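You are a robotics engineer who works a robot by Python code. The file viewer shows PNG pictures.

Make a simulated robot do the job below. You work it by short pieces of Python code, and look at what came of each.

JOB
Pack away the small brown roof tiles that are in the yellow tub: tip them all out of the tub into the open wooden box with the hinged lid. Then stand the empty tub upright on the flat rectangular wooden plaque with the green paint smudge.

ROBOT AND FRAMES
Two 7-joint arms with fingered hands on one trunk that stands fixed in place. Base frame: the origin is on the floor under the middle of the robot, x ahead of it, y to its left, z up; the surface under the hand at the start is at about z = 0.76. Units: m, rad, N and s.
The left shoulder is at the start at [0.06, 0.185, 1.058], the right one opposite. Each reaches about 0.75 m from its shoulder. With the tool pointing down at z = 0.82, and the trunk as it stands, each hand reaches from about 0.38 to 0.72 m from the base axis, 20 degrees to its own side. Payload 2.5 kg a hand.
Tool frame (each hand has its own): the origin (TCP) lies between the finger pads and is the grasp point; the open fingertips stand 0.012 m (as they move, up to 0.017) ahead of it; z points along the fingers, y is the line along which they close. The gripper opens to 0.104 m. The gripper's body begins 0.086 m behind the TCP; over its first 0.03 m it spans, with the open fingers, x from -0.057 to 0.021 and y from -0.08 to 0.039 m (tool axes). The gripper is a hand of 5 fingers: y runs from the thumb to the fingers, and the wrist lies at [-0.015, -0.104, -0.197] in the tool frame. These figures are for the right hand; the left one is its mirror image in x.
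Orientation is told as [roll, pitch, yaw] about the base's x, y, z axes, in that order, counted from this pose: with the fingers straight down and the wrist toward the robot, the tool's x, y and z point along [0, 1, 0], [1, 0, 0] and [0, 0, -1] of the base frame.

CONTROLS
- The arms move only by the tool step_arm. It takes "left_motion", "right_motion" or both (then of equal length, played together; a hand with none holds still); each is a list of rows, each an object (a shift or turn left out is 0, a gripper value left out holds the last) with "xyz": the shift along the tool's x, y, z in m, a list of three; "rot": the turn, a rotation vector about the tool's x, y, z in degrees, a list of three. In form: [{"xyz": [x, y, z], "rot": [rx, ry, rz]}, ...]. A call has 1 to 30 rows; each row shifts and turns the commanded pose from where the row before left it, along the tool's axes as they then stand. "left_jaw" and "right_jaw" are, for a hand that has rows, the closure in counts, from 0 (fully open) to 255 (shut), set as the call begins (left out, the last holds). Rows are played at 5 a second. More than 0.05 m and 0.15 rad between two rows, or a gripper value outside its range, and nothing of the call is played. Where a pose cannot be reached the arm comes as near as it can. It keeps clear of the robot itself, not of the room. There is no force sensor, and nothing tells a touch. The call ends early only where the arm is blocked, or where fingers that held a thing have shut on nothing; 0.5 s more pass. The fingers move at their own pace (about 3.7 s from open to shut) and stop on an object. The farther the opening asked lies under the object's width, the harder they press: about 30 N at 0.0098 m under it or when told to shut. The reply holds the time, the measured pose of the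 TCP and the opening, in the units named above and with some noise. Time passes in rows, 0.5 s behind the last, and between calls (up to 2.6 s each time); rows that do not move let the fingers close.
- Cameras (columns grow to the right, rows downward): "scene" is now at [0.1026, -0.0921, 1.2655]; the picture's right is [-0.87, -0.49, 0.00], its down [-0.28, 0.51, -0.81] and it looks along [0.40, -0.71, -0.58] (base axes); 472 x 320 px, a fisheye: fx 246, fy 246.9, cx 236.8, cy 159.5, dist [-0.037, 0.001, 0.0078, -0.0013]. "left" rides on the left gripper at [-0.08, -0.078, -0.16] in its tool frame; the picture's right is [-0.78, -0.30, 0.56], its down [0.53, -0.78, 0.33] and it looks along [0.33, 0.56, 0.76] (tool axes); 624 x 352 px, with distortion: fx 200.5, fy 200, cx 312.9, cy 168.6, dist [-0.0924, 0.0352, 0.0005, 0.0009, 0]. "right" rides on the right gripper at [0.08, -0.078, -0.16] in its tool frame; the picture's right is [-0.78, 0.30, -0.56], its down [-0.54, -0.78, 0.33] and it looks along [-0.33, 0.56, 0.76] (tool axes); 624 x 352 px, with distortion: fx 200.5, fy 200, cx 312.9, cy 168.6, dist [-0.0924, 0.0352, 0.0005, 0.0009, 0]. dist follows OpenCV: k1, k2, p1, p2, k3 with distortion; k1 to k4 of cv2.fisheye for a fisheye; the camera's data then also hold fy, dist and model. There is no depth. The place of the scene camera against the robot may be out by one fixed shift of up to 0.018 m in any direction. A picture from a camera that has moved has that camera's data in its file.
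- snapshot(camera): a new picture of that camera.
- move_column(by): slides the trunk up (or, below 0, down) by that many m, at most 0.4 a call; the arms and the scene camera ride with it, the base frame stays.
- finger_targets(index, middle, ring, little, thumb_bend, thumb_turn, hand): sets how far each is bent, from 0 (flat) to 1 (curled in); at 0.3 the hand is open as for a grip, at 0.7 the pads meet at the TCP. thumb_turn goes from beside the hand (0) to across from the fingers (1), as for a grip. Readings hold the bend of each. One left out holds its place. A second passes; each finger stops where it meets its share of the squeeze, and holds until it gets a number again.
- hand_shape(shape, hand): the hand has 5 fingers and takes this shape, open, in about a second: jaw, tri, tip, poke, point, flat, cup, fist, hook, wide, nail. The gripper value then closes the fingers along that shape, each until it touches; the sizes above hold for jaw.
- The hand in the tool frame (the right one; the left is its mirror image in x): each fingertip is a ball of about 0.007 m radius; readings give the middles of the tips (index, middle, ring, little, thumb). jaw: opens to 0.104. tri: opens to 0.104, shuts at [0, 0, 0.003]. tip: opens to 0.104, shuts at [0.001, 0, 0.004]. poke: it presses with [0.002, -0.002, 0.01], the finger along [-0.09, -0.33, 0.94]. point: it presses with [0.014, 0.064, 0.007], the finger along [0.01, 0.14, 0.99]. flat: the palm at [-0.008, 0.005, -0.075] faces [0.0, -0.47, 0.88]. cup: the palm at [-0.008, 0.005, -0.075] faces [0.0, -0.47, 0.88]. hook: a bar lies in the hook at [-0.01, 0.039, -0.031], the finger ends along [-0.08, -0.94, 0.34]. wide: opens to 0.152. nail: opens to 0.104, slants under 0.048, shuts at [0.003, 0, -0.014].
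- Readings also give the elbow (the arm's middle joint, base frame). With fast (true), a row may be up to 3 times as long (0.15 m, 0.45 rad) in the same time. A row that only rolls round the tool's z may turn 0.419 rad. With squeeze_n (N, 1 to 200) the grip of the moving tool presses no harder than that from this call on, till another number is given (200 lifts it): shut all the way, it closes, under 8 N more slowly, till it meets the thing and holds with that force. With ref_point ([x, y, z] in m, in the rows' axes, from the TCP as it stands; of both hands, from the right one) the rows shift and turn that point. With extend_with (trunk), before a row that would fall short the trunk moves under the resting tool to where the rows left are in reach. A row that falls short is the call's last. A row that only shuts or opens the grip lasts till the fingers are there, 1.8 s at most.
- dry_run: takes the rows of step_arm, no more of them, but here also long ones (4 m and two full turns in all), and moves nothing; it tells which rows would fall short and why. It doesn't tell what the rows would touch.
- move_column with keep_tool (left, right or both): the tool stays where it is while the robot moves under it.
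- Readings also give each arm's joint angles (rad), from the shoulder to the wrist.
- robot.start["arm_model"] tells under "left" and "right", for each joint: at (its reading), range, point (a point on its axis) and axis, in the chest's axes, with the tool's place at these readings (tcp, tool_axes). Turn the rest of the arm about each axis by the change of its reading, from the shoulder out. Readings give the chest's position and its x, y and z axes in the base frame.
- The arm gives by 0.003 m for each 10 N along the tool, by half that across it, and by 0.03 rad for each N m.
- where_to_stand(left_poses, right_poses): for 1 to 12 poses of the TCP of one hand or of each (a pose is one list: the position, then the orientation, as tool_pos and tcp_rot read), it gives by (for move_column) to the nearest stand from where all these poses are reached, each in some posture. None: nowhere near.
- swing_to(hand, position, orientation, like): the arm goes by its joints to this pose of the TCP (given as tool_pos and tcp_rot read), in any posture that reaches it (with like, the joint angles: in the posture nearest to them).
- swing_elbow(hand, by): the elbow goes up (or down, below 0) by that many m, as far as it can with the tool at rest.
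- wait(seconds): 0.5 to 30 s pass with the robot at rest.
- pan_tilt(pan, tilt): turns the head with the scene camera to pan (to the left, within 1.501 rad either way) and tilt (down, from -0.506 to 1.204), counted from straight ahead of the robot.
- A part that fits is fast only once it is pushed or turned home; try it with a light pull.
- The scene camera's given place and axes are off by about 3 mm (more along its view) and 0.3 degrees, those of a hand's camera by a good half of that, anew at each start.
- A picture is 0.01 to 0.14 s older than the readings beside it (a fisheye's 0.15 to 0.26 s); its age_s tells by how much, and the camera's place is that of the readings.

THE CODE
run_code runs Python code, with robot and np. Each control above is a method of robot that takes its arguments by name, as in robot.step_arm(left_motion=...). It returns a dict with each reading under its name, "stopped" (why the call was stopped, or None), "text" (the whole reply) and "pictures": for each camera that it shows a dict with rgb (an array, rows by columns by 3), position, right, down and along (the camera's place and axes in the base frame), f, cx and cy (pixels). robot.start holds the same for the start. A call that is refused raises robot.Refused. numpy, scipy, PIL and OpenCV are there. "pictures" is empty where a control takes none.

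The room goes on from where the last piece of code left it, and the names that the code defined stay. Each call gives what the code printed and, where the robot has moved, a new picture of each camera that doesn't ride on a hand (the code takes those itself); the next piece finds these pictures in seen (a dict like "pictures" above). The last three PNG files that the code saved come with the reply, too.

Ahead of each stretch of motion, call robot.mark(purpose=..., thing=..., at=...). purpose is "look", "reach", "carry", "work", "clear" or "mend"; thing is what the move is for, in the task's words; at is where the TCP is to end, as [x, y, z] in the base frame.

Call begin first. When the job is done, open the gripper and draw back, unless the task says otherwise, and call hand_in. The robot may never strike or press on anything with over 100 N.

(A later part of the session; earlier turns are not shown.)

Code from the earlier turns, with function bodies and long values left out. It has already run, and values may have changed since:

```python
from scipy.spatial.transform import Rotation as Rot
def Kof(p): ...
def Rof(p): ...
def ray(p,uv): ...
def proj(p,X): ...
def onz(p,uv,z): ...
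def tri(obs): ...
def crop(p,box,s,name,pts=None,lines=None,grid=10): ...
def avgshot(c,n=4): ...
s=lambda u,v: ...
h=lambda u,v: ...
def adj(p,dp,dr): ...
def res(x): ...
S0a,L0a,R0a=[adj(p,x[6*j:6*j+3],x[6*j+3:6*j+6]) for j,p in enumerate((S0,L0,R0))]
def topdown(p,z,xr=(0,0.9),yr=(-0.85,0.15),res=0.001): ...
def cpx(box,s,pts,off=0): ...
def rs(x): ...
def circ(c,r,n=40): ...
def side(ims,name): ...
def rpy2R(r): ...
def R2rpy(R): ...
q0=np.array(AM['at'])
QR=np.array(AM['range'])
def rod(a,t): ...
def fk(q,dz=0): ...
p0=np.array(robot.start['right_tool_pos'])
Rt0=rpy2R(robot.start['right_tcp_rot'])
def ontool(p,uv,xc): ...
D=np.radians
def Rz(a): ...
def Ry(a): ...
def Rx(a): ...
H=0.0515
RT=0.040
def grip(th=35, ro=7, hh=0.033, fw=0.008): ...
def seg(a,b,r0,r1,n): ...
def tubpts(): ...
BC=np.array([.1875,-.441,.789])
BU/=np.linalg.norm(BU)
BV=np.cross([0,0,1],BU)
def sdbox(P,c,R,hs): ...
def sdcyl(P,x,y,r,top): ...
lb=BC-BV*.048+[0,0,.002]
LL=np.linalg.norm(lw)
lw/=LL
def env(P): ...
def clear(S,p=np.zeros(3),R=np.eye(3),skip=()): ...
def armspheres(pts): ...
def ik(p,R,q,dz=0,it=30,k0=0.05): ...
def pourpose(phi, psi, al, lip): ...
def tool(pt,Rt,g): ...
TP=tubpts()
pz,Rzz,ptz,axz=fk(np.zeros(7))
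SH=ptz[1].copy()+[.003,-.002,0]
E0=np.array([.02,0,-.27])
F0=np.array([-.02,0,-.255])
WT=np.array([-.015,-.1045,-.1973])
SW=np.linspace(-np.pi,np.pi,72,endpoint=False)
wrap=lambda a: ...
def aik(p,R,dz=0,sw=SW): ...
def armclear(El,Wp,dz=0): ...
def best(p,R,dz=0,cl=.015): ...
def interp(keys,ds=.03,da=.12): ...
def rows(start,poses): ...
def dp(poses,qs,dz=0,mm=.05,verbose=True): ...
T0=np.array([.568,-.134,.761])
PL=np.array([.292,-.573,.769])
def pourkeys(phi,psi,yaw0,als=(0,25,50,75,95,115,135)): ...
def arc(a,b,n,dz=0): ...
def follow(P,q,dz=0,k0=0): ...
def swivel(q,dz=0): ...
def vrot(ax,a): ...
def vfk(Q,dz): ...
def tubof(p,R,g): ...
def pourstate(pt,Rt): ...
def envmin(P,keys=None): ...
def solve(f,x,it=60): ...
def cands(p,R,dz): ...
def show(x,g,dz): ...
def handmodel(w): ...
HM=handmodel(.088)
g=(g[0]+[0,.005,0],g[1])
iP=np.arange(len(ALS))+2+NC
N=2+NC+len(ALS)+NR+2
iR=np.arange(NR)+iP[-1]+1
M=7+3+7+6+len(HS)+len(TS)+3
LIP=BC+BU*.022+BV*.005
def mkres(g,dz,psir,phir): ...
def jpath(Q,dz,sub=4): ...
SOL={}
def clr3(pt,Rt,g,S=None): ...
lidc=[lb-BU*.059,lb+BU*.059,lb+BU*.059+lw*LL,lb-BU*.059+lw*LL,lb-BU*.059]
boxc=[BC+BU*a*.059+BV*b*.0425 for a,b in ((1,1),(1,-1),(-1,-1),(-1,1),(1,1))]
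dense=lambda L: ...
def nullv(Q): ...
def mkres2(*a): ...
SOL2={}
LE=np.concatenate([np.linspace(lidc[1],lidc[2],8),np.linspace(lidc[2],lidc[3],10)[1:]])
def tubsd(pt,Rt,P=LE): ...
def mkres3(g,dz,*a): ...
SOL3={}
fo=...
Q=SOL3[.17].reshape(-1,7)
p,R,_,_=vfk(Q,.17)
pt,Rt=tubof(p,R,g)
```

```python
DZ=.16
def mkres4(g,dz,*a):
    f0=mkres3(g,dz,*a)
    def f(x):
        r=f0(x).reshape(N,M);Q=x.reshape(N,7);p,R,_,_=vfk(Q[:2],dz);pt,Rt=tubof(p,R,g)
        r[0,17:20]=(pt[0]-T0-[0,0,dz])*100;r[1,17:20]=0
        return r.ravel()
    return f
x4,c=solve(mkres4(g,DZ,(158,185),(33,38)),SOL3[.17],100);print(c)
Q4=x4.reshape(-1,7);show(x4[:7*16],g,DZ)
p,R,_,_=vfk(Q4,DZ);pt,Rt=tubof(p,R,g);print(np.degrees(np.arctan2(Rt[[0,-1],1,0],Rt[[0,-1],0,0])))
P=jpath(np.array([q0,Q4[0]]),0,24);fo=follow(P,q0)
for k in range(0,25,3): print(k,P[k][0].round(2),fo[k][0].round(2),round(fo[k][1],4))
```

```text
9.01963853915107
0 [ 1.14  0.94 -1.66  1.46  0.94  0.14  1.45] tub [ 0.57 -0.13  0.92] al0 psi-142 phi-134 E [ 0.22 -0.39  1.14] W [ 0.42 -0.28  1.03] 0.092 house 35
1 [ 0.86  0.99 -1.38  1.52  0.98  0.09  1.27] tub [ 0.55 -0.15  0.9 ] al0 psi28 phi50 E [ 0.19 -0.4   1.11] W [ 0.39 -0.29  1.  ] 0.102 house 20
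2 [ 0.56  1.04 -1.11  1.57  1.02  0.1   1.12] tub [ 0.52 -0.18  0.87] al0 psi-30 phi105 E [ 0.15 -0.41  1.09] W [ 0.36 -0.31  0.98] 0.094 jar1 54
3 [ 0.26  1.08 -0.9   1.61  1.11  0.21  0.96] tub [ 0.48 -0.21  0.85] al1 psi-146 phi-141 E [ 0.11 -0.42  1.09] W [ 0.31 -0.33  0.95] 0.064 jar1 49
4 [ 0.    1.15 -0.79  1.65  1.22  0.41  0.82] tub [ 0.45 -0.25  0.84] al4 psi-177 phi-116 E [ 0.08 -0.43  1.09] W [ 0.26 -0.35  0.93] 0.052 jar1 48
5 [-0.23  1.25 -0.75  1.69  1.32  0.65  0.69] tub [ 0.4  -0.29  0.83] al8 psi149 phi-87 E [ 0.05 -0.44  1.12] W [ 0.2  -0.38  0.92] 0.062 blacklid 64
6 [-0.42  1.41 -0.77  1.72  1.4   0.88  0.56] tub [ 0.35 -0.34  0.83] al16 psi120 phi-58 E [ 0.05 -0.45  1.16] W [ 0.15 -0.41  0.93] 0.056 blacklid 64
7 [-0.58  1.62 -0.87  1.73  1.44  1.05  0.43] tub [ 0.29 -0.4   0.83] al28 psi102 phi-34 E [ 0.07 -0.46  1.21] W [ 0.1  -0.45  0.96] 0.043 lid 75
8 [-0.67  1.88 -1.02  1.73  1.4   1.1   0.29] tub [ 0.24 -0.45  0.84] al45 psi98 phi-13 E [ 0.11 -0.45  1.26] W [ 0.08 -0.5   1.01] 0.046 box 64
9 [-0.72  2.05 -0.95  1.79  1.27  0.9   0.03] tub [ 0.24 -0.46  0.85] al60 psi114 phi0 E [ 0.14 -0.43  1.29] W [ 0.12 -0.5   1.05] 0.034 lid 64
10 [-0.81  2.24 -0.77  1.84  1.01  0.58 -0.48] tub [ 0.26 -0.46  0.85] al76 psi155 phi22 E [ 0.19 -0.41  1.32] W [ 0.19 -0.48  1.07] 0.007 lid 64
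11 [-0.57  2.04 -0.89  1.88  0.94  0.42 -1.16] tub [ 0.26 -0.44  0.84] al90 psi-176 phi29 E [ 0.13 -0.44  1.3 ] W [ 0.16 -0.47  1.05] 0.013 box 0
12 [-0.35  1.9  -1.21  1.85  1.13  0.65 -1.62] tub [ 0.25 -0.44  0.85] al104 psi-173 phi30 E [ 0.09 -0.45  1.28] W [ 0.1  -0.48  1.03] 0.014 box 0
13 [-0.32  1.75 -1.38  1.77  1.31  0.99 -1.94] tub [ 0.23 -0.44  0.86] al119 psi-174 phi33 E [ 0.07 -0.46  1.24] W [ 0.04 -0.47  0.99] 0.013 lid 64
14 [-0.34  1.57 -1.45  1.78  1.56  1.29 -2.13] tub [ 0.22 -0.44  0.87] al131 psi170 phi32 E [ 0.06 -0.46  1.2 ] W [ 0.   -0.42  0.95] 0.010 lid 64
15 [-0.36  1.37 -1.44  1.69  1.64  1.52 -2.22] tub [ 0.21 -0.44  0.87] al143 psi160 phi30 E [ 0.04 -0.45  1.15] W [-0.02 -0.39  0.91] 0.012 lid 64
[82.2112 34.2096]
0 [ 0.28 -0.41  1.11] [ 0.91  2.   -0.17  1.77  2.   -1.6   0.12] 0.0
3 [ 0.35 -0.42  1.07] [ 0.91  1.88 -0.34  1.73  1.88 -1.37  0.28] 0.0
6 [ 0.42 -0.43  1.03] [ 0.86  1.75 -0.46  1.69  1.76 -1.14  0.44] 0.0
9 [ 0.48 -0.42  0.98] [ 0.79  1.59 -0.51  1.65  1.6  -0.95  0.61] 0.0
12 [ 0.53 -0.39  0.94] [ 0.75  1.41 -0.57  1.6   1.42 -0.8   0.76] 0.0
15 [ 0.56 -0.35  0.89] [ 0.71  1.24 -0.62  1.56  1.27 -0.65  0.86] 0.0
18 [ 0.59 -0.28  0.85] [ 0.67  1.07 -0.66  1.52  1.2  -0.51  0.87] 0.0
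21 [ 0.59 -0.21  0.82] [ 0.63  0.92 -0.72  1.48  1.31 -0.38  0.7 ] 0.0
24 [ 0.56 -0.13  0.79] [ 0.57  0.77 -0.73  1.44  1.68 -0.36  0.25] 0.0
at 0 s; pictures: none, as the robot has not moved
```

```python
from scipy.interpolate import CubicSpline,PchipInterpolator
from scipy.spatial.transform import RotationSpline
def spline(keys,n=200):
    ps=np.array([k[0] for k in keys]);Rs=Rot.from_matrix([k[1] for k in keys])
    d=np.hypot(np.linalg.norm(np.diff(ps,axis=0),axis=1),.25*(Rs[1:]*Rs[:-1].inv()).magnitude());t=np.r_[0,np.cumsum(d)];tt=np.linspace(0,t[-1],n)
    return list(zip(CubicSpline(t,ps,bc_type='natural')(tt),RotationSpline(t,Rs)(tt).as_matrix()))
def TR(psi,al,phi): return Rz(psi)@Ry(al)@Rz(phi)
A=np.array
GY=70
def carrykeys(): return [(T0+[0,0,DZ],Rz(GY)),(A([.45,-.25,.885]),Rz(66)),(A([.35,-.34,.855]),TR(115,12,-50)),(A([.29,-.39,.845]),TR(104,28,-32)),(A([.25,-.425,.845]),TR(102,45,-12)),(A([.25,-.44,.85]),TR(120,60,3)),
 pourpose(22,155,75,LIP+[.005,.008,.035]),pourpose(32,178,90,LIP+[0,0,.016]),pourpose(35,182,105,LIP+[0,0,.013]),pourpose(36,176,120,LIP+[0,0,.012]),pourpose(36,164,135,LIP+[0,0,.012]),pourpose(34,158,145,LIP+[0,0,.014])]
TPATH=spline(carrykeys(),100);PP=[tool(a,b,g) for a,b in TPATH]
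p,R,_,_=vfk(Q4[16:],DZ);RET=spline([PP[-1]]+list(zip(p,R)),60)
o=aik(*tool(T0,Rz(GY),g));
for i in range(len(o[0])):
    q=o[0][i]
    if o[2][i]>.2 and q[1]>.4 and q[2]<0 and abs(q[4]-1)<1.6 and q[0]<1.7:
        fo=follow(PP+RET,q,DZ);print(q.round(2),round(swivel(q)),'margin %.2f'%min(np.minimum(q-QR[:,0],QR[:,1]-q).min() for q,e in fo),fo[99][0].round(2),fo[-1][0].round(2))
# a virtual way into the pour posture, for the dry run only
qv=A([.5,1.6,-1.0,1.6,.5,-.7,1.0]);qw=A([.3,1.6,-1.1,1.6,.5,.7,1.0])
Pv=jpath(A([q0,qv,qw,Q4[7]]),0,3)[1:]
sh=lambda P:[(p-[0,0,DZ],R) for p,R in P]
K=Pv+sh(PP[45::6])+sh(RET[9::10]);fo=follow(interp([(p0,Rt0)]+K,.02,.06),q0);print(len(K),fo[-1][0],min(q[6] for q,e in fo))
print(robot.dry_run(right_motion=rows((p0,Rt0),K))['text'])
```

```text
[ 0.27  0.42 -0.2   1.64  0.83 -0.62  0.68] 30 margin 0.02 [-0.27 -0.36  1.51  1.77  1.58 -1.32 -2.98] [ 0.06  0.52  1.54  0.66  1.29 -1.24 -0.82]
[ 0.28  0.48 -0.27  1.64  0.82 -0.57  0.76] 35 margin 0.02 [-0.27 -0.36  1.51  1.77  1.58 -1.32 -2.98] [ 0.06  0.52  1.54  0.66  1.29 -1.24 -0.82]
[ 0.3   0.54 -0.34  1.64  0.81 -0.52  0.85] 40 margin 0.02 [-0.75 -0.16  0.93  1.73 -1.05  0.82 -0.68] [-0.4   0.8   0.3   0.67 -0.18  0.83  2.03]
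[ 0.33  0.6  -0.41  1.64  0.78 -0.47  0.95] 45 margin 0.02 [-0.75 -0.16  0.93  1.73 -1.05  0.82 -0.68] [-0.4   0.8   0.3   0.67 -0.18  0.83  2.03]
[ 0.36  0.65 -0.49  1.64  0.74 -0.43  1.06] 50 margin 0.02 [-0.75 -0.16  0.93  1.73 -1.05  0.82 -0.68] [-0.4   0.8   0.3   0.67 -0.18  0.83  2.03]
[ 0.4   0.71 -0.58  1.64  0.68 -0.39  1.18] 55 margin 0.02 [-0.75 -0.16  0.93  1.73 -1.05  0.82 -0.68] [-0.4   0.8   0.3   0.67 -0.18  0.83  2.03]
[ 0.45  0.76 -0.67  1.64  0.6  -0.35  1.33] 60 margin 0.02 [-0.75 -0.16  0.93  1.73 -1.05  0.82 -0.68] [-0.4   0.8   0.3   0.67 -0.18  0.83  2.03]
[ 0.51  0.8  -0.78  1.64  0.5  -0.31  1.5 ] 65 margin 0.02 [-0.75 -0.16  0.93  1.73 -1.05  0.82 -0.68] [-0.4   0.8   0.3   0.67 -0.18  0.83  2.03]
[ 0.58  0.84 -0.89  1.64  0.36 -0.28  1.71] 70 margin 0.02 [-0.75 -0.16  0.93  1.73 -1.05  0.82 -0.68] [-0.4   0.8   0.3   0.67 -0.18  0.83  2.03]
[ 0.66  0.88 -1.01  1.64  0.19 -0.27  1.94] 75 margin 0.02 [-0.75 -0.16  0.93  1.73 -1.05  0.82 -0.68] [-0.4   0.8   0.3   0.67 -0.18  0.83  2.03]
[ 0.74  0.91 -1.14  1.64  0.01 -0.26  2.19] 80 margin 0.02 [-0.75 -0.16  0.93  1.73 -1.05  0.82 -0.68] [-0.4   0.8   0.3   0.67 -0.18  0.83  2.03]
[ 0.84  0.93 -1.27  1.64 -0.18 -0.27  2.44] 85 margin 0.02 [-0.75 -0.16  0.93  1.73 -1.05  0.82 -0.68] [-0.4   0.8   0.3   0.67 -0.18  0.83  2.03]
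[ 0.94  0.95 -1.42  1.64 -0.35 -0.28  2.68] 90 margin 0.02 [-0.75 -0.16  0.93  1.73 -1.05  0.82 -0.68] [-0.4   0.8   0.3   0.67 -0.18  0.83  2.03]
[ 1.16  0.95 -1.71  1.64  2.55  0.34 -0.08] 100 margin 0.02 [ 1.91  2.55 -2.55  1.87  0.66  0.61 -1.99] [ 2.81  2.45 -2.55  0.67 -0.62  0.87  2.17]
[ 1.26  0.93 -1.86  1.64  2.46  0.38  0.07] 105 margin 0.02 [ 1.91  2.55 -2.55  1.87  0.66  0.61 -1.99] [ 2.81  2.45 -2.55  0.67 -0.62  0.87  2.17]
[ 1.36  0.91 -2.    1.64  2.4   0.43  0.19] 110 margin 0.02 [ 1.91  2.55 -2.55  1.87  0.66  0.61 -1.99] [ 2.81  2.45 -2.55  0.67 -0.62  0.87  2.17]
[ 1.44  0.88 -2.13  1.64  2.36  0.47  0.3 ] 115 margin 0.02 [ 1.91  2.55 -2.55  1.87  0.66  0.61 -1.99] [ 2.81  2.45 -2.55  0.67 -0.62  0.87  2.17]
[ 1.52  0.85 -2.25  1.64  2.33  0.52  0.4 ] 120 margin 0.02 [ 1.91  2.55 -2.55  1.87  0.66  0.61 -1.99] [ 2.81  2.45 -2.55  0.67 -0.62  0.87  2.17]
[ 1.59  0.81 -2.36  1.64  2.32  0.56  0.49] 125 margin 0.02 [ 1.91  2.55 -2.55  1.87  0.66  0.61 -1.99] [ 2.81  2.45 -2.55  0.67 -0.62  0.87  2.17]
25 [ 2.8111  2.4475 -2.5456  0.6665 -0.6156  0.8742  2.1744] -1.9936111419555458
right hand would fall short: row 18, 19, 20 (row 18: joint 2, 3 at its end (1 is at the shoulder); short by 0.006 m and 0.14 rad; another posture of the arm reaches the last pose; with extend_with the robot looks for a place from which the rows are in reach)
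right fingertips at the last pose, as now bent (base frame): [[0.331, -0.608, 0.657], [0.326, -0.616, 0.643], [0.317, -0.625, 0.631], [0.296, -0.637, 0.628], [0.263, -0.516, 0.632]]
at 0 s; pictures: scene
```

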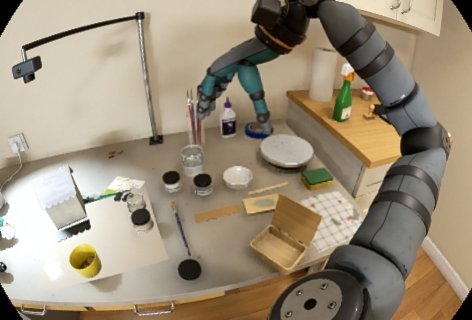

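```python
def vfollow(P,Q,dz):
    Q=Q.copy();out=[];err=np.zeros(len(Q))
    for p,Rg in P:
        for it in range(3):
            R=np.tile(np.eye(3),(len(Q),1,1));Ax=[];Rl=[]
            for j,ax in enumerate((1,0,2,1,2,1,2)): Ax.append(-R[:,:,ax]);R=R@vrot(ax,-Q[:,j]);Rl.append(R)
            El=Rl[2]@E0;Wp=El+Rl[3]@F0;R=R@Rzz;T=Wp-R@WT;J=np.zeros((len(Q),6,7))
            for j in range(7): J[:,3:,j]=.3*Ax[j];J[:,:3,j]=np.cross(Ax[j],T-(0 if j<3 else El if j==3 else Wp))
            e=np.c_[p-T-SH-[0,0,dz],.3*Rot.from_matrix(Rg@np.transpose(R,(0,2,1))).as_rotvec()];Jt=np.transpose(J,(0,2,1))
            Q=np.clip(Q+(Jt@np.linalg.solve(J@Jt+1e-4*np.eye(6),e[...,None]))[...,0],QR[:,0]+.02,QR[:,1]-.02)
        out.append(Q);err=np.maximum(err,np.linalg.norm(e,axis=1))
    out=np.array(out);return out,np.minimum(out-QR[:,0],QR[:,1]-out).min((0,2)),err
def ck(GY,y1,y2):
    k=carrykeys();k[0]=(k[0][0],Rz(GY));k[1]=(k[1][0],Rz(y1));k[2]=(k[2][0],TR(115,12,y2-115));k[3]=(k[3][0],TR(104,28,y2*.6+33-104));return k
for GY,y1,y2 in ((80,66,65),(80,58,55),(90,66,60),(90,55,50),(70,58,55),(60,50,45),(45,40,40),(30,30,30)):
    PP=[tool(a,b,g) for a,b in spline(ck(GY,y1,y2),100)]
    o=aik(*tool(T0,Rz(GY),g));Qs=o[0];sel=(o[2]>.15)&(Qs[:,1]>.3)&(Qs[:,2]<0)&(Qs[:,0]<1.7);Qs=Qs[sel];sw=np.degrees(np.tile(SW,4)[sel])
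    out,mg,err=vfollow(PP+RET,Qs,DZ);print(GY,y1,y2,' '.join('%d%s:%.2f'%(round(a),'+' if q[5]>0 else '-',b) for a,b,q in zip(sw,mg,Qs) if b>.03))
    i=mg.argmax();print('    ',Qs[i].round(2),out[99,i].round(2),out[-1,i].round(2))
```

```text
80 66 65 
     [ 0.33  0.32 -0.03  1.5   1.13 -0.84  0.22] [-0.38 -0.36  1.38  1.77  1.68 -1.22 -2.98] [ 0.05  0.5   1.53  0.69  1.31 -1.24 -0.81]
80 58 55 
     [ 0.33  0.32 -0.03  1.5   1.13 -0.84  0.22] [-0.39 -0.36  1.38  1.77  1.68 -1.21 -2.98] [ 0.05  0.5   1.53  0.69  1.31 -1.24 -0.81]
90 66 60 
     [ 0.45  0.34 -0.02  1.31  1.34 -0.99 -0.02] [-0.39 -0.36  1.38  1.77  1.68 -1.21 -2.98] [ 0.05  0.5   1.53  0.69  1.31 -1.24 -0.81]
90 55 50 85-:0.14
     [ 0.91  0.87 -1.24  1.31  2.62 -0.35 -0.45] [-0.53  1.31 -1.21  1.73  1.7   1.52 -2.33] [-0.2   1.14 -1.01  0.69  1.22  1.02  1.6 ]
70 58 55 
     [ 0.25  0.36 -0.13  1.64  0.83 -0.66  0.61] [-0.75 -0.17  0.94  1.73 -1.04  0.83 -0.69] [-0.42  0.79  0.31  0.69 -0.17  0.82  2.02]
60 50 45 
     [ 0.21  0.34 -0.21  1.75  0.39 -0.63  1.06] [-0.75 -0.17  0.94  1.73 -1.04  0.83 -0.69] [-0.42  0.79  0.31  0.69 -0.17  0.82  2.02]
45 40 40 
     [ 0.21  0.31 -0.37  1.81 -0.23 -0.77  1.69] [-0.75 -0.17  0.94  1.73 -1.04  0.83 -0.69] [-0.42  0.79  0.31  0.69 -0.17  0.82  2.02]
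30 30 30 40+:0.03 45+:0.21
     [ 0.47  0.46 -0.85  1.78  2.65  1.21 -0.83] [-0.11  1.32 -1.71  1.73  1.79  1.63 -2.31] [ 0.04  1.17 -1.52  0.69  1.52  1.12  1.57]
at 0 s; pictures: none, as the robot has not moved
```

```python
def band(P,k,dz,thr=.05):
    o=aik(*P[k],dz);Qs=o[0];sel=(o[2]>.1)&(Qs[:,1]>.1);Qs=Qs[sel];sw=np.degrees(np.tile(SW,4)[sel])
    out,mg,err=vfollow(P[k:],Qs,dz)
    return ' '.join('%d%s:%.2f'%(round(a),'+' if q[5]>0 else '-',b) for a,b,q in zip(sw,mg,Qs) if b>thr)
TPATH=spline(ck(30,30,30),100);PP=[tool(a,b,g) for a,b in TPATH]
for k in range(0,90,6):
    al=np.degrees(np.arccos(min(1,TPATH[k][1][2,2])));print(k,TPATH[k][0].round(2),round(al),band(PP,k,DZ))
o=aik(*PP[0],DZ);q=A([0.47,0.46,-0.85,1.78,2.65,1.21,-0.83]);out,mg,err=vfollow(PP,A([q]),DZ)
for k in range(0,100,6): print(k,out[k,0].round(2),round(swivel(out[k,0])))
```

```text
0 [ 0.57 -0.13  0.92] 0 45+:0.21
6 [ 0.51 -0.19  0.9 ] 1 55+:0.22
12 [ 0.45 -0.25  0.88] 0 40-:0.06 70+:0.06 75+:0.24
18 [ 0.39 -0.31  0.87] 6 50-:0.05 100+:0.13 105+:0.28
24 [ 0.34 -0.35  0.85] 15 135+:0.05 140+:0.21 140+:0.05
30 [ 0.3  -0.38  0.85] 25 165+:0.09
36 [ 0.27 -0.4   0.84] 33 55+:0.13 60+:0.08 -180+:0.24
42 [ 0.26 -0.42  0.84] 40 -170+:0.16 -165+:0.18 -160+:0.05 25+:0.12 30+:0.13 35+:0.14 40+:0.15 45+:0.16 50+:0.18 55+:0.18 60+:0.14 65+:0.10 70+:0.06 -175+:0.28 -170+:0.18 -165+:0.06
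48 [ 0.25 -0.43  0.85] 49 -165+:0.16 -160+:0.17 -155+:0.14 10+:0.05 15+:0.09 20+:0.10 25+:0.11 30+:0.12 35+:0.13 40+:0.14 45+:0.15 50+:0.16 55+:0.18 60+:0.18 65+:0.14 70+:0.10 75+:0.06 -175+:0.19 -170+:0.25 -165+:0.16 -160+:0.07
54 [ 0.25 -0.44  0.85] 58 -165+:0.12 -160+:0.17 -155+:0.18 -150+:0.08 20+:0.09 25+:0.10 30+:0.11 35+:0.12 40+:0.13 45+:0.14 50+:0.15 55+:0.17 60+:0.18 65+:0.17 70+:0.13 75+:0.09 -175+:0.17 -170+:0.28 -165+:0.20 -160+:0.12
60 [ 0.26 -0.45  0.85] 65 -160+:0.17 -155+:0.17 -150+:0.19 30+:0.10 35+:0.11 40+:0.12 45+:0.13 50+:0.14 55+:0.16 60+:0.17 65+:0.18 70+:0.16 75+:0.11 80+:0.06 -175+:0.12 -170+:0.29 -165+:0.22 -160+:0.15 -155+:0.08
66 [ 0.27 -0.46  0.85] 71 -160-:0.13 -155-:0.16 -150-:0.18 -145-:0.07 -160+:0.16 -155+:0.17 -150+:0.18 -145+:0.07 35+:0.09 40+:0.11 45+:0.12 50+:0.13 55+:0.14 60+:0.16 65+:0.17 70+:0.18 75+:0.15 80+:0.10 -160-:0.13 -175+:0.08 -170+:0.30 -165+:0.23 -160+:0.16
72 [ 0.27 -0.46  0.85] 77 -165-:0.16 -160-:0.17 -155-:0.18 -150-:0.19 -145-:0.06 -165+:0.16 -160+:0.17 -155+:0.18 -150+:0.19 -145+:0.06 35+:0.08 40+:0.09 45+:0.10 50+:0.12 55+:0.13 60+:0.14 65+:0.16 70+:0.17 75+:0.18 80+:0.13 85+:0.07 -175-:0.29 -170-:0.28 -165-:0.21 -160-:0.15 -175+:0.29 -170+:0.28 -165+:0.21 -160+:0.15
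78 [ 0.26 -0.45  0.84] 86 -180-:0.08 -175-:0.21 -170-:0.19 -165-:0.19 -160-:0.19 -155-:0.19 -150-:0.07 -180+:0.08 -175+:0.21 -170+:0.19 -165+:0.19 -160+:0.19 -155+:0.19 -150+:0.07 30+:0.06 35+:0.07 40+:0.08 45+:0.09 50+:0.10 55+:0.12 60+:0.13 65+:0.15 70+:0.17 75+:0.18 80+:0.14 85+:0.09 -180-:0.42 -175-:0.38 -170-:0.30 -165-:0.22 -160-:0.15 170-:0.23 175-:0.36 -180+:0.42 -175+:0.38 -170+:0.30 -165+:0.22 -160+:0.15 170+:0.23 175+:0.36
84 [ 0.25 -0.44  0.85] 103 -180-:0.18 -175-:0.34 -170-:0.39 -165-:0.33 -160-:0.25 -155-:0.13 -180+:0.18 -175+:0.34 -170+:0.39 -165+:0.33 -160+:0.25 -155+:0.13 25+:0.06 30+:0.06 35+:0.07 40+:0.07 45+:0.08 50+:0.10 55+:0.11 60+:0.13 65+:0.15 70+:0.17 75+:0.18 80+:0.13 -180-:0.44 -175-:0.48 -170-:0.45 -165-:0.32 -160-:0.20 160-:0.09 165-:0.29 170-:0.35 175-:0.40 -180+:0.44 -175+:0.48 -170+:0.45 -165+:0.32 -160+:0.20 160+:0.09 165+:0.29 170+:0.35 175+:0.40
0 [ 0.47  0.46 -0.85  1.78  2.65  1.21 -0.83] 45
6 [ 0.24  0.73 -0.79  2.    2.65  1.16 -0.71] 56
12 [-0.04  0.99 -0.71  2.12  2.51  1.09 -0.45] 75
18 [-0.33  1.16 -0.7   2.11  2.19  1.15 -0.11] 104
24 [-0.52  1.29 -0.75  2.    1.91  1.26  0.11] 141
30 [-0.63  1.46 -0.82  1.89  1.72  1.29  0.2 ] 167
36 [-0.7   1.66 -0.89  1.83  1.59  1.25  0.24] -179
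42 [-0.74  1.85 -0.92  1.82  1.48  1.14  0.26] -172
48 [-0.78  2.   -0.9   1.81  1.37  1.03  0.2 ] -170
54 [-0.82  2.12 -0.87  1.81  1.26  0.94  0.07] -168
60 [-0.86  2.21 -0.82  1.79  1.15  0.85 -0.05] -167
66 [-0.9   2.29 -0.77  1.77  1.06  0.76 -0.21] -166
72 [-0.87  2.28 -0.74  1.81  1.01  0.59 -0.51] -170
78 [-0.61  2.09 -0.83  1.92  1.03  0.34 -1.05] 176
84 [-0.08  1.89 -1.38  1.96  1.35  0.47 -1.83] 173
90 [-0.05  1.72 -1.63  1.91  1.59  0.98 -2.15] -171
96 [-0.09  1.47 -1.7   1.84  1.77  1.43 -2.3 ] -158
at 0 s; pictures: none, as the robot has not moved
```

```python
def band2(P,k,dz,thr=.08):
    o=aik(*P[k],dz)
    if o is None: return 'none'
    Qs=o[0];sel=(o[2]>.1)&(Qs[:,1]>.1)&(Qs[:,5]>0)&(Qs[:,0]<1.5);Qs=Qs[sel];sw=np.degrees(np.tile(SW,4)[sel])%360
    if not len(Qs): return 'none'
    out,mg,err=vfollow(P[k:],Qs,dz)
    return ' '.join('%d:%.2f'%(round(a),b) for a,b in sorted(zip(sw,mg)) if b>thr)
tail=lambda ps,ph:[pourpose(ph[i],ps[i],al,LIP+[0,0,.013]) for i,al in enumerate((90,105,120,135))]
variants={'a':tail((178,182,176,164),(32,35,36,36)),'b':tail((160,162,162,160),(40,40,38,36)),'c':tail((190,190,185,175),(25,30,35,36)),'d':tail((170,170,165,155),(30,30,28,22))}
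for dz in (0,.06,.12,.18,.235):
    for nm,tk in variants.items():
        P=[tool(a,b,g) for a,b in spline(tk,30)];print(dz,nm,band2(P,0,dz))
```

```text
0 a 50:0.13 55:0.16 60:0.16 65:0.16
0 b 
0 c 55:0.12 60:0.20 65:0.19
0 d 50:0.16 55:0.21 60:0.21 65:0.16
0.06 a 45:0.15 50:0.17 55:0.19 60:0.20 65:0.22 70:0.17 180:0.16 185:0.13
0.06 b 40:0.11 45:0.11 50:0.11 55:0.11 60:0.11 65:0.11 70:0.11 165:0.11 170:0.11 175:0.11
0.06 c 50:0.13 55:0.20 60:0.27 65:0.29 70:0.20 75:0.11 165:0.11 170:0.14 175:0.17 180:0.23 185:0.19 190:0.16 195:0.13
0.06 d 40:0.11 45:0.19 50:0.23 55:0.24 60:0.25 65:0.25 70:0.16 170:0.09 175:0.10 180:0.17 185:0.14 190:0.10
0.12 a 35:0.12 40:0.13 45:0.15 50:0.16 55:0.18 60:0.21 65:0.23 70:0.22 75:0.16 80:0.09 175:0.40 180:0.37 185:0.33 190:0.28 195:0.24 200:0.20 205:0.15 210:0.11
0.12 b 25:0.08 30:0.10 35:0.12 40:0.15 45:0.18 50:0.21 55:0.24 60:0.19 65:0.12 165:0.12 170:0.24 175:0.24 180:0.24 185:0.24 190:0.21 195:0.16 200:0.11
0.12 c 45:0.16 50:0.23 55:0.30 60:0.33 65:0.34 70:0.28 75:0.21 80:0.14 170:0.12 175:0.43 180:0.41 185:0.37 190:0.33 195:0.29 200:0.25 205:0.20 210:0.13
0.12 d 30:0.12 35:0.18 40:0.19 45:0.21 50:0.22 55:0.24 60:0.26 65:0.28 70:0.22 75:0.16 80:0.09 170:0.33 175:0.41 180:0.37 185:0.33 190:0.29 195:0.25 200:0.20 205:0.16 210:0.12
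0.18 a 15:0.10 20:0.12 25:0.13 30:0.14 35:0.15 40:0.16 45:0.18 50:0.20 55:0.22 60:0.24 65:0.27 70:0.28 75:0.23 80:0.18 85:0.13 165:0.60 170:0.61 175:0.50 180:0.38 185:0.29 190:0.20 195:0.12
0.18 b 25:0.13 30:0.15 35:0.18 40:0.21 45:0.24 50:0.27 55:0.24 60:0.17 65:0.10 165:0.11 170:0.27 175:0.36 180:0.21
0.18 c 30:0.11 35:0.16 40:0.22 45:0.28 50:0.32 55:0.34 60:0.36 65:0.38 70:0.35 75:0.30 80:0.25 85:0.20 90:0.15 95:0.09 160:0.47 165:0.64 170:0.58 175:0.45 180:0.34 185:0.24 190:0.16
0.18 d 15:0.14 20:0.18 25:0.19 30:0.20 35:0.21 40:0.22 45:0.24 50:0.26 55:0.28 60:0.30 65:0.32 70:0.28 75:0.22 80:0.17 85:0.12 160:0.16 165:0.59 170:0.59 175:0.51 180:0.39 185:0.29 190:0.20 195:0.12
0.235 a 15:0.18 20:0.18 25:0.19 30:0.20 35:0.21 40:0.22 45:0.24 50:0.26 55:0.28 60:0.29 65:0.31 70:0.33 75:0.31 80:0.28 85:0.24 90:0.20 95:0.17 100:0.14 105:0.10 155:0.62 160:0.45 165:0.22
0.235 b 30:0.21 35:0.24 40:0.26 45:0.29 50:0.31 55:0.28 60:0.22 65:0.14
0.235 c 15:0.13 20:0.17 25:0.21 30:0.26 35:0.30 40:0.35 45:0.37 50:0.38 55:0.40 60:0.42 65:0.43 70:0.43 75:0.39 80:0.35 85:0.32 90:0.28 95:0.25 100:0.21 105:0.18 110:0.14 115:0.11 155:0.51 160:0.17
0.235 d 15:0.24 20:0.24 25:0.25 30:0.26 35:0.27 40:0.29 45:0.30 50:0.32 55:0.34 60:0.35 65:0.37 70:0.35 75:0.31 80:0.27 85:0.24 90:0.20 95:0.17 100:0.13 105:0.10 155:0.59 160:0.50 165:0.24
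at 0 s; pictures: none, as the robot has not moved
```

```python
DZ=.12
def ck2(GY,y1,y2,y3):
    return [(T0+[0,0,DZ],Rz(GY)),(A([.45,-.25,.875]),Rz(y1)),(A([.35,-.34,.86]),TR(115,10,y2-115)),(A([.29,-.39,.85]),TR(108,26,y3-108)),(A([.258,-.42,.848]),TR(112,45,-10)),(A([.256,-.435,.85]),TR(132,60,8)),
 pourpose(24,160,75,LIP+[.005,.006,.033])]+tail((178,182,176,164),(32,35,36,36))
for GY,y1,y2,y3 in ((80,72,72,80),(80,60,60,72),(70,60,60,72),(60,55,60,72),(60,65,72,80),(45,50,60,72),(45,58,70,80),(30,45,60,75),(15,38,58,75)):
    TPATH=spline(ck2(GY,y1,y2,y3),100);PP=[tool(a,b,g) for a,b in TPATH];k=int(np.argmin([abs(b[2,2]) for a,b in TPATH]))
    o=aik(*PP[k],DZ,D(A([176,186,200])));Qs=o[0][(o[2]>0)&(o[0][:,5]>0)&(o[0][:,0]<1.5)]
    out,mg,err=vfollow(PP[k::-1],Qs,DZ)
    Pj=jpath(A([q0,out[-1,1]]),0,20);L=sum(np.linalg.norm(a[0]-b[0]) for a,b in zip(Pj[:-1],Pj[1:]));An=sum(Rot.from_matrix(a[1].T@b[1]).magnitude() for a,b in zip(Pj[:-1],Pj[1:]))
    print(GY,y1,y2,y3,mg.round(2),[round(swivel(q),1) for q in out[-1]],out[-1,1].round(2),'spread %.2f'%np.linalg.norm(out[-1,0]-out[-1,-1]),'reach L %.2f ang %.2f of %.2f minz %.2f'%(L,An,Rot.from_matrix(Pj[0][1].T@Pj[-1][1]).magnitude(),min(a[0][2] for a in Pj)))
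```

```text
80 72 72 80 [0.02 0.02 0.02] [np.float64(151.7), np.float64(151.8), np.float64(151.8)] [-1.13  2.55  0.24  1.56  1.99  0.81  1.13] spread 0.00 reach L 0.56 ang 1.36 of 1.10 minz 0.89
80 60 60 72 [0.02 0.02 0.02] [np.float64(89.6), np.float64(89.6), np.float64(151.7)] [ 0.94  0.94 -1.37  1.5   2.84 -0.02 -0.57] spread 3.72 reach L 0.53 ang 1.42 of 1.01 minz 0.79
70 60 60 72 [0.02 0.02 0.02] [np.float64(87.6), np.float64(87.6), np.float64(149.0)] [ 0.89  0.94 -1.35  1.64  2.84  0.27 -0.57] spread 3.46 reach L 0.55 ang 1.57 of 1.02 minz 0.79
60 55 60 72 [0.02 0.02 0.02] [np.float64(78.9), np.float64(78.8), np.float64(145.2)] [ 0.74  0.88 -1.18  1.75  2.84  0.55 -0.69] spread 3.26 reach L 0.56 ang 1.79 of 1.06 minz 0.80
60 65 72 80 [0.02 0.02 0.02] [np.float64(145.3), np.float64(145.3), np.float64(145.3)] [-1.13  2.55  0.35  1.8   2.65  0.97  0.65] spread 0.00 reach L 0.51 ang 1.28 of 1.23 minz 0.89
45 50 60 72 [0.02 0.02 0.02] [np.float64(55.1), np.float64(54.1), np.float64(136.4)] [ 0.45  0.64 -0.82  1.81  2.84  0.88 -0.92] spread 3.14 reach L 0.62 ang 2.33 of 1.20 minz 0.79
45 58 70 80 [0.02 0.02 0.02] [np.float64(58.6), np.float64(136.4), np.float64(136.4)] [-1.13  2.55  0.51  1.93  2.84  1.25  0.41] spread 3.14 reach L 0.52 ang 1.55 of 1.38 minz 0.95
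30 45 60 75 [0.11 0.06 0.02] [np.float64(41.7), np.float64(40.2), np.float64(126.0)] [ 0.42  0.42 -0.77  1.78  2.63  1.18 -0.89] spread 3.32 reach L 0.65 ang 2.57 of 1.36 minz 0.79
15 38 58 75 [0.11 0.05 0.02] [np.float64(31.9), np.float64(30.1), np.float64(29.3)] [ 0.45  0.21 -0.77  1.64  2.42  1.42 -0.83] spread 0.06 reach L 0.68 ang 2.76 of 1.53 minz 0.79
at 0 s; pictures: none, as the robot has not moved
```

```python
for DZ in (.18,.235):
  for GY,y1,y2,y3 in ((60,55,60,72),(45,45,55,72),(30,30,45,65),(15,15,30,55)):
    TPATH=spline(ck2(GY,y1,y2,y3),100);PP=[tool(a,b,g) for a,b in TPATH]
    o=aik(*tool(T0,Rz(GY),g));Qs=o[0];sel=(o[2]>.15)&(Qs[:,1]>.1)&(Qs[:,0]<1.7);Qs=Qs[sel];sw=np.degrees(np.tile(SW,4)[sel])
    out,mg,err=vfollow(PP,Qs,DZ);print(DZ,GY,' '.join('%d%s:%.2f/%.3f'%(round(a),'+' if q[5]>0 else '-',b,e) for a,b,q,e in zip(sw,mg,Qs,err) if e<.002))
TPATH=spline(ck2(45,45,55,72),100);PP=[tool(a,b,g) for a,b in TPATH]
o=aik(*tool(T0,Rz(45),g),0,D(A([55])));q=o[0][(o[2]>0)&(o[0][:,5]<0)][0];out,mg,err=vfollow(PP,A([q]),DZ)
for k in range(0,100,6): print(k,out[k,0].round(2),round(swivel(out[k,0])),vfk(out[k],DZ)[2].round(2))
```

```text
0.18 60 70-:0.03/0.000
0.18 45 45-:0.02/0.001
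0.18 30 20-:0.07/0.000 40+:0.18/0.000
0.18 15 25+:0.09/0.000 30+:0.24/0.000
0.235 60 10-:0.07/0.001 65-:0.07/0.000 70-:0.13/0.000
0.235 45 30-:0.03/0.000 35-:0.08/0.000 40-:0.12/0.000 45-:0.17/0.000
0.235 30 15-:0.22/0.002 20+:0.07/0.001 25+:0.11/0.001 30+:0.18/0.001 35+:0.26/0.002 40+:0.24/0.002 45+:0.21/0.002 50+:0.18/0.002
0.235 15 20+:0.37/0.002 25+:0.49/0.002 30+:0.44/0.002 35+:0.35/0.002 40+:0.22/0.002 45+:0.06/0.002
0 [ 0.46  0.65 -0.83  1.81 -0.3  -0.89  2.24] 55 [[ 0.17 -0.34  1.1 ]]
6 [ 0.22  0.75 -0.76  1.81 -0.52 -0.73  2.45] 61 [[ 0.12 -0.36  1.09]]
12 [-0.03  0.81 -0.64  1.76 -0.82 -0.58  2.73] 70 [[ 0.07 -0.38  1.1 ]]
18 [-0.37  0.77 -0.31  1.71 -1.34 -0.35  2.98] 77 [[ 0.01 -0.37  1.1 ]]
24 [-0.39  1.17 -0.65  1.64 -1.66 -0.71  2.98] 125 [[ 0.03 -0.43  1.18]]
30 [-0.16  1.36 -1.14  1.54 -1.76 -0.98  2.98] 155 [[ 0.06 -0.45  1.22]]
36 [ 0.12  1.43 -1.54  1.46 -1.88 -1.05  2.98] 167 [[ 0.07 -0.45  1.23]]
42 [ 0.43  1.5  -1.86  1.46 -2.06 -0.96  2.98] 168 [[ 0.07 -0.46  1.26]]
48 [ 0.62  1.58 -1.92  1.5  -2.38 -0.76  2.98] 160 [[ 0.07 -0.46  1.28]]
54 [ 0.22  1.63 -1.42  1.56 -2.75 -0.6   2.98] 153 [[ 0.07 -0.46  1.29]]
60 [-1.13  2.03 -0.39  1.55 -2.14 -0.77  2.98] 180 [[ 0.17 -0.43  1.32]]
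66 [-1.13  2.13 -0.42  1.55 -2.18 -0.7   2.98] -177 [[ 0.19 -0.42  1.33]]
72 [-1.13  2.05 -0.34  1.58 -2.44 -0.48  2.93] 176 [[ 0.18 -0.43  1.33]]
78 [-1.07  1.87 -0.3   1.66 -2.6  -0.24  2.62] 167 [[ 0.14 -0.45  1.31]]
84 [-0.22  1.64 -1.12  1.72 -2.02 -0.23  1.56] 162 [[ 0.07 -0.46  1.29]]
90 [-0.28  1.54 -1.28  1.66 -1.67 -0.73  1.1 ] 180 [[ 0.06 -0.46  1.26]]
96 [-0.36  1.34 -1.31  1.57 -1.51 -1.1   0.95] -170 [[ 0.04 -0.45  1.21]]
at 0 s; pictures: none, as the robot has not moved
```

```python
DZ=.12;GY=80
TPATH=spline(ck2(80,66,66,76),100);PP=[tool(a,b,g) for a,b in TPATH]
for k in (24,30,36,42,48,54): print(k,TPATH[k][0].round(3),round(np.degrees(np.arccos(min(1,TPATH[k][1][2,2])))),band2(PP,k,DZ))
def qat(P,dz,sw,pos=True):
    o=aik(*P,dz,D(A([sw],float)));m=(o[2]>0)&(o[0][:,0]<1.6)&((o[0][:,5]>0)==pos);return o[0][m][0] if m.any() else None
qB=qat(PP[33],DZ,189);print(qB)
for GY in (70,80,85):
  for sw in (70,85,95,105):
    for pos in (True,False):
        qG=qat(tool(T0,Rz(GY),g),0,sw,pos)
        if qG is None: continue
        P=jpath(A([qG,qB]),DZ,10);pt,Rt=tubof(A([a for a,b in P]),A([b for a,b in P]),g);al=np.degrees(pourstate(pt,Rt)[0])
        print(GY,sw,qG.round(2),al.round().astype(int),'z',pt[:,2].min().round(3),'clr %.3f'%min(clear(HM,*a)[0] for a in P),'jl %.2f %.2f'%(np.linalg.norm(qG-q0),np.linalg.norm(qG-qB)))
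```

```text
24 [ 0.359 -0.332  0.862] 9 55:0.11 60:0.08 160:0.13
30 [ 0.313 -0.371  0.854] 18 20:0.19 25:0.20 30:0.22 35:0.23 40:0.24 45:0.21 50:0.18 55:0.14 60:0.10 180:0.08
36 [ 0.281 -0.397  0.849] 30 20:0.13 25:0.18 30:0.20 35:0.21 40:0.23 45:0.24 50:0.21 55:0.17 60:0.13 65:0.08 185:0.15 190:0.08
42 [ 0.264 -0.414  0.848] 40 25:0.12 30:0.18 35:0.20 40:0.21 45:0.23 50:0.24 55:0.20 60:0.16 65:0.11 190:0.15 195:0.09
48 [ 0.255 -0.423  0.848] 48 30:0.12 35:0.18 40:0.20 45:0.22 50:0.23 55:0.23 60:0.19 65:0.14 70:0.09 195:0.12
54 [ 0.253 -0.429  0.849] 56 35:0.12 40:0.18 45:0.20 50:0.22 55:0.24 60:0.22 65:0.18 70:0.13 195:0.14 200:0.09
[-0.8459  1.9795 -0.8151  1.8551  1.5     1.3189  0.5911]
70 70 [ 0.58  0.84 -0.89  1.64 -2.78  0.28 -1.43] [  0  36  69  96 112 110  94  73  52  35  24] z 0.753 clr -0.049 jl 5.56 5.19
70 70 [ 0.58  0.84 -0.89  1.64  0.36 -0.28  1.71] [ 0  2  3  4  4  3  4  7 12 18 24] z 0.794 clr 0.039 jl 2.99 2.91
70 85 [ 0.84  0.93 -1.27  1.64 -0.18 -0.27  2.44] [ 0  7 12 15 15 13 10  6  7 14 24] z 0.776 clr 0.005 jl 3.78 3.60
70 95 [ 1.05  0.95 -1.57  1.64  2.65  0.31 -0.26] [ 0  3  7 11 16 21 25 29 30 29 24] z 0.775 clr -0.001 jl 2.70 2.89
70 95 [ 1.05  0.95 -1.57  1.64 -0.49 -0.31  2.88] [ 0 11 19 23 24 22 17 11  6 12 24] z 0.757 clr -0.016 jl 4.31 4.14
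70 105 [ 1.26  0.93 -1.86  1.64  2.46  0.38  0.07] [ 0  2  3  5 10 15 20 24 27 27 24] z 0.777 clr -0.002 jl 2.88 2.96
80 70 [ 0.62  0.84 -0.86  1.5  -1.6   0.25 -2.65] [  0  38  74 106 130 133 115  90  65  42  24] z 0.827 clr -0.011 jl 5.11 4.99
80 70 [ 0.62  0.84 -0.86  1.5   1.54 -0.25  0.49] [ 0  2  5  8 12 16 19 22 24 25 24] z 0.788 clr 0.000 jl 2.05 2.46
80 85 [ 0.86  0.92 -1.24  1.5  -1.25  0.07 -2.82] [  0  39  75 106 128 129 112  89  65  43  24] z 0.819 clr -0.016 jl 4.94 5.01
80 85 [ 0.86  0.92 -1.24  1.5   1.89 -0.07  0.33] [ 0  2  4  8 12 17 21 24 26 26 24] z 0.782 clr -0.008 jl 2.19 2.54
80 95 [ 1.05  0.94 -1.52  1.5   1.22  0.06  1.12] [ 0  2  3  1  2  6 10 15 19 22 24] z 0.796 clr 0.016 jl 2.72 2.69
80 95 [ 1.05  0.94 -1.52  1.5  -1.92 -0.06 -2.02] [  0  38  72 100 115 112  97  77  57  39  24] z 0.763 clr -0.060 jl 5.04 5.07
80 105 [ 1.24  0.93 -1.81  1.5   1.53  0.18  0.93] [ 0  3  4  2  1  6 11 16 20 23 24] z 0.789 clr 0.012 jl 2.84 2.82
80 105 [ 1.24  0.93 -1.81  1.5  -1.61 -0.18 -2.21] [  0  39  73 101 115 112  97  77  58  40  24] z 0.757 clr -0.061 jl 4.95 5.13
85 70 [ 0.66  0.82 -0.87  1.41  1.93 -0.34  0.08] [ 0  4  8 13 17 22 25 28 28 27 24] z 0.77 clr -0.016 jl 1.92 2.65
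85 85 [ 0.88  0.9  -1.24  1.41 -0.64  0.2   2.83] [ 0  6 10 12 13 11  8  3  4 13 24] z 0.795 clr 0.028 jl 4.48 3.92
85 85 [ 0.88  0.9  -1.24  1.41  2.5  -0.2  -0.31] [ 0  6 12 17 22 26 30 32 32 30 24] z 0.751 clr -0.019 jl 2.21 2.94
85 95 [ 1.06  0.92 -1.51  1.41  0.1   0.17  2.21] [ 0  5  8  9  9  6  2  3 10 17 24] z 0.801 clr 0.025 jl 3.78 3.37
85 105 [ 1.24  0.92 -1.79  1.41  0.77  0.22  1.66] [ 0  5  8  8  6  2  3  9 14 20 24] z 0.797 clr 0.022 jl 3.36 3.09
85 105 [ 1.24  0.92 -1.79  1.41 -2.37 -0.22 -1.48] [  0  36  68  92 104 100  86  69  52  36  24] z 0.718 clr -0.085 jl 5.26 5.32
at 0 s; pictures: none, as the robot has not moved
```

```python
DZ=.22
TPATH=spline(ck2(15,15,30,55),100);PP=[tool(a,b,g) for a,b in TPATH]
qG=qat(tool(T0,Rz(15),g),0,27);out,mg,err=vfollow(PP,A([qG]),DZ);print(mg,err,vfk(A([qG]),0)[2])
for k in list(range(0,100,6))+[99]: print(k,out[k,0].round(2),round(swivel(out[k,0])),'al',round(np.degrees(np.arccos(min(1,TPATH[k][1][2,2])))),'E',vfk(out[k],DZ)[2].round(2),'W',vfk(out[k],DZ)[3].round(2))
# virtual way in
sh=lambda P:[(p-[0,0,DZ],R) for p,R in P]
rng=np.random.default_rng(1);bst=None
for i in range(120):
    qv=(q0+qG)/2+rng.normal(0,.5,7)*(i>0);Pv=jpath(A([q0,qv,qG]),0,3)[1:]
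    o2,m2,e2=vfollow(interp([(p0,Rt0)]+Pv,.03,.08),A([q0]),0);d=np.linalg.norm(o2[-1,0]-qG)+max(0,.15-m2[0])*5+10*e2[0]
    if i==0: print('direct',o2[-1,0].round(2),m2)
    if d<.15:
        K=Pv+sh(PP[3::6]);print(i,round(d,3),qv.round(2),robot.dry_run(right_motion=rows((p0,Rt0),K))['text'].split('\n')[0])
```

```text
[0.02] [0.0226] [[ 0.1864 -0.223   0.8198]]
0 [ 0.42  0.18 -0.72  1.64  2.39  1.39 -0.86] 27 al 0 E [[ 0.19 -0.22  1.04]] W [[ 0.37 -0.06  1.09]]
6 [ 0.21  0.35 -0.71  1.74  2.35  1.31 -0.7 ] 31 al 1 E [[ 0.13 -0.27  1.03]] W [[ 0.33 -0.1   1.03]]
12 [ 0.    0.53 -0.68  1.8   2.3   1.22 -0.51] 41 al 1 E [[ 0.08 -0.31  1.04]] W [[ 0.28 -0.16  0.99]]
18 [-0.23  0.76 -0.65  1.85  2.16  1.11 -0.25] 66 al 3 E [[ 0.03 -0.36  1.08]] W [[ 0.21 -0.22  0.96]]
24 [-0.45  1.   -0.65  1.82  1.89  1.06  0.08] 113 al 9 E [[ 0.01 -0.41  1.13]] W [[ 0.14 -0.29  0.95]]
30 [-0.56  1.17 -0.7   1.68  1.61  1.1   0.31] 147 al 18 E [[ 0.01 -0.43  1.17]] W [[ 0.1  -0.36  0.94]]
36 [-0.6   1.29 -0.77  1.57  1.4   1.1   0.39] 162 al 27 E [[ 0.02 -0.44  1.2 ]] W [[ 0.08 -0.41  0.95]]
42 [-0.6   1.44 -0.82  1.52  1.21  1.02  0.43] 167 al 34 E [[ 0.05 -0.45  1.23]] W [[ 0.08 -0.46  0.98]]
48 [-0.57  1.57 -0.82  1.52  0.99  0.88  0.47] 167 al 41 E [[ 0.07 -0.46  1.26]] W [[ 0.11 -0.49  1.01]]
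54 [-0.57  1.67 -0.77  1.54  0.71  0.74  0.51] 164 al 49 E [[ 0.08 -0.46  1.28]] W [[ 0.14 -0.5   1.04]]
60 [-0.61  1.74 -0.67  1.57  0.43  0.62  0.53] 161 al 57 E [[ 0.09 -0.46  1.3 ]] W [[ 0.17 -0.5   1.06]]
66 [-0.72  1.8  -0.53  1.58  0.17  0.54  0.52] 159 al 64 E [[ 0.11 -0.45  1.3 ]] W [[ 0.2  -0.5   1.07]]
72 [-0.81  1.85 -0.43  1.61 -0.01  0.44  0.42] 160 al 71 E [[ 0.12 -0.45  1.31]] W [[ 0.21 -0.49  1.07]]
78 [-0.75  1.81 -0.5   1.69 -0.15  0.26  0.18] 158 al 80 E [[ 0.11 -0.45  1.31]] W [[ 0.2  -0.47  1.06]]
84 [ 0.44  1.68 -1.67  1.77  0.44  0.12 -0.89] 154 al 93 E [[ 0.06 -0.46  1.29]] W [[ 0.14 -0.45  1.05]]
90 [ 1.08  1.65 -2.55  1.73  1.4   0.62 -2.02] 171 al 112 E [[ 0.05 -0.46  1.27]] W [[ 0.07 -0.45  1.01]]
96 [ 0.65  1.31 -2.53  1.64  1.84  1.34 -2.16] -151 al 128 E [[ 0.1  -0.45  1.2 ]] W [[ 0.02 -0.41  0.96]]
99 [ 0.5   1.17 -2.47  1.58  1.99  1.59 -2.17] -140 al 135 E [[ 0.1  -0.43  1.17]] W [[ 0.   -0.38  0.94]]
direct [ 0.46  0.22 -0.78  1.64  2.43  1.42 -0.82] [0.4316]
0 0.093 [ 0.68  1.09 -0.45  1.71  2.2  -0.11 -0.37] every row is in reach
1 0.04 [ 0.97  1.27 -0.3   1.73  2.47 -0.48 -0.45] every row is in reach
31 0.085 [ 0.57  0.93 -0.42  1.57  2.57 -0.27 -0.44] every row is in reach
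36 0.132 [ 0.8   0.72 -0.11  1.48  1.76 -0.07 -0.15] every row is in reach
49 0.012 [ 0.43  1.19 -0.14  1.75  1.8  -0.38  0.07] every row is in reach
56 0.029 [ 0.62  0.96 -0.55  0.86  2.29  0.01 -0.8 ] every row is in reach
93 0.074 [ 0.38  0.56 -0.71  1.51  1.92 -0.82 -0.61] every row is in reach
94 0.05 [ 1.18  0.01 -0.57  0.65  2.29 -0.48 -1.41] every row is in reach
95 0.075 [ 0.73  2.   -0.39  2.29  2.16 -1.19 -0.12] every row is in reach
103 0.081 [ 1.54  0.9   0.07  1.32  1.75 -0.42 -0.86] every row is in reach
108 0.063 [ 0.77  0.36 -0.38  1.8   1.92 -0.32 -0.29] every row is in reach
116 0.087 [ 0.43  1.25 -0.47  1.61  1.73 -0.14 -0.7 ] every row is in reach
118 0.014 [ 0.52  1.5  -0.34  1.73  2.28 -0.75 -0.16] every row is in reach
at 0 s; pictures: scene
```

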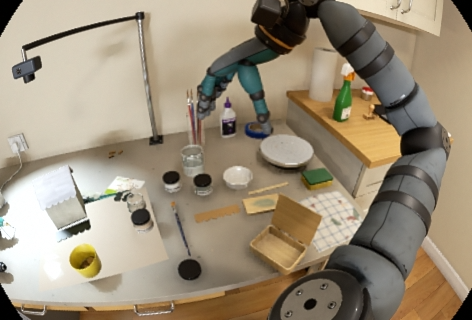

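```python
def retkeys(PY=40):
    return [(A([.25,-.455,.925]),TR(152,135,12)),(A([.28,-.53,.955]),TR(140,122,-8)),(A([.29,-.575,.925]),TR(120,92,-27)),(A([.297,-.595,.88]),TR(103,50,-38)),(PL+[.005,-.008,.07],Rz(PY)),(PL,Rz(PY))]
def dr(K,start): return robot.dry_run(right_motion=rows(start,K))['text'].split('\n')[0].replace('right hand would fall short: ','').replace(' (1 is at the shoulder)','').split('; another')[0].split('; with ext')[0]
for DZ in (.12,.17):
  for GY,y1,y2,y3,sws in ((15,15,30,55,(27,35)),(30,30,45,65,(35,45)),(45,45,55,72,(45,60)),(60,55,60,72,(60,75)),(80,66,66,76,(70,85,100))):
    kk=ck2(GY,y1,y2,y3)+retkeys();PPk=[tool(a,b,g) for a,b in kk]
    for sw in sws:
        c=[q for q in (qat(tool(T0,Rz(GY),g),0,sw,True),qat(tool(T0,Rz(GY),g),0,sw,False)) if q is not None];qG=min(c,key=lambda q:np.linalg.norm(q-q0))
        K=jpath(A([q0,qG]),0,6)[1:]+[(p-[0,0,DZ],R) for p,R in PPk]
        print(DZ,GY,sw,qG.round(1),dr(K,(p0,Rt0)))
```

```text
0.12 15 27 [ 0.4  0.2 -0.7  1.6  2.4  1.4 -0.9] every row is in reach
0.12 15 35 [ 0.5  0.3 -0.8  1.6  2.5  1.5 -0.8] every row is in reach
0.12 30 35 [ 0.4  0.4 -0.7  1.8  2.6  1.1 -1. ] every row is in reach
0.12 30 45 [ 0.5  0.5 -0.8  1.8  2.7  1.2 -0.8] every row is in reach
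0.12 45 45 [ 0.4  0.5 -0.7  1.8  2.9  0.8 -1.1] every row is in reach
0.12 45 60 [ 0.5  0.7 -0.9  1.8  2.8  0.9 -0.8] every row is in reach
0.12 60 60 [ 0.4  0.7 -0.7  1.7  0.  -0.5  1.9] every row is in reach
0.12 60 75 [ 0.7  0.9 -1.1  1.7 -0.2 -0.5  2.4] every row is in reach
0.12 80 70 [ 0.6  0.8 -0.9  1.5  1.5 -0.3  0.5] every row is in reach
0.12 80 85 [ 0.9  0.9 -1.2  1.5  1.9 -0.1  0.3] every row is in reach
0.12 80 100 [ 1.1  0.9 -1.7  1.5  1.4  0.1  1. ] every row is in reach
0.17 15 27 [ 0.4  0.2 -0.7  1.6  2.4  1.4 -0.9] row 23 (row 23: the arm is stretched; short by 0.009 m and 0.0 rad; the last pose is in reach with the trunk moved by -0.1 m
0.17 15 35 [ 0.5  0.3 -0.8  1.6  2.5  1.5 -0.8] row 23 (row 23: the arm is stretched; short by 0.009 m and 0.0 rad; the last pose is in reach with the trunk moved by -0.1 m
0.17 30 35 [ 0.4  0.4 -0.7  1.8  2.6  1.1 -1. ] row 23 (row 23: the arm is stretched; short by 0.012 m and 0.0 rad; the last pose is in reach with the trunk moved by -0.1 m
0.17 30 45 [ 0.5  0.5 -0.8  1.8  2.7  1.2 -0.8] row 23 (row 23: the arm is stretched; short by 0.01 m and 0.0 rad; the last pose is in reach with the trunk moved by -0.1 m
0.17 45 45 [ 0.4  0.5 -0.7  1.8  2.9  0.8 -1.1] row 23 (row 23: the arm is stretched; short by 0.007 m and 0.0 rad; the last pose is in reach with the trunk moved by -0.1 m
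0.17 45 60 [ 0.5  0.7 -0.9  1.8  2.8  0.9 -0.8] row 23 (row 23: the arm is stretched; short by 0.007 m and 0.0 rad; the last pose is in reach with the trunk moved by -0.1 m
0.17 60 60 [ 0.4  0.7 -0.7  1.7  0.  -0.5  1.9] row 23 (row 23: joint 4 at its end; short by 0.008 m and 0.0 rad; the last pose is in reach with the trunk moved by -0.1 m
0.17 60 75 [ 0.7  0.9 -1.1  1.7 -0.2 -0.5  2.4] row 23 (row 23: joint 4 at its end; short by 0.008 m and 0.0 rad; the last pose is in reach with the trunk moved by -0.1 m
0.17 80 70 [ 0.6  0.8 -0.9  1.5  1.5 -0.3  0.5] row 23 (row 23: the arm is stretched; short by 0.01 m and 0.0 rad; the last pose is in reach with the trunk moved by -0.1 m
0.17 80 85 [ 0.9  0.9 -1.2  1.5  1.9 -0.1  0.3] row 23 (row 23: the arm is stretched; short by 0.01 m and 0.0 rad; the last pose is in reach with the trunk moved by -0.1 m
0.17 80 100 [ 1.1  0.9 -1.7  1.5  1.4  0.1  1. ] row 23 (row 23: the arm is stretched; short by 0.01 m and 0.0 rad; the last pose is in reach with the trunk moved by -0.1 m
at 0 s; pictures: scene
```

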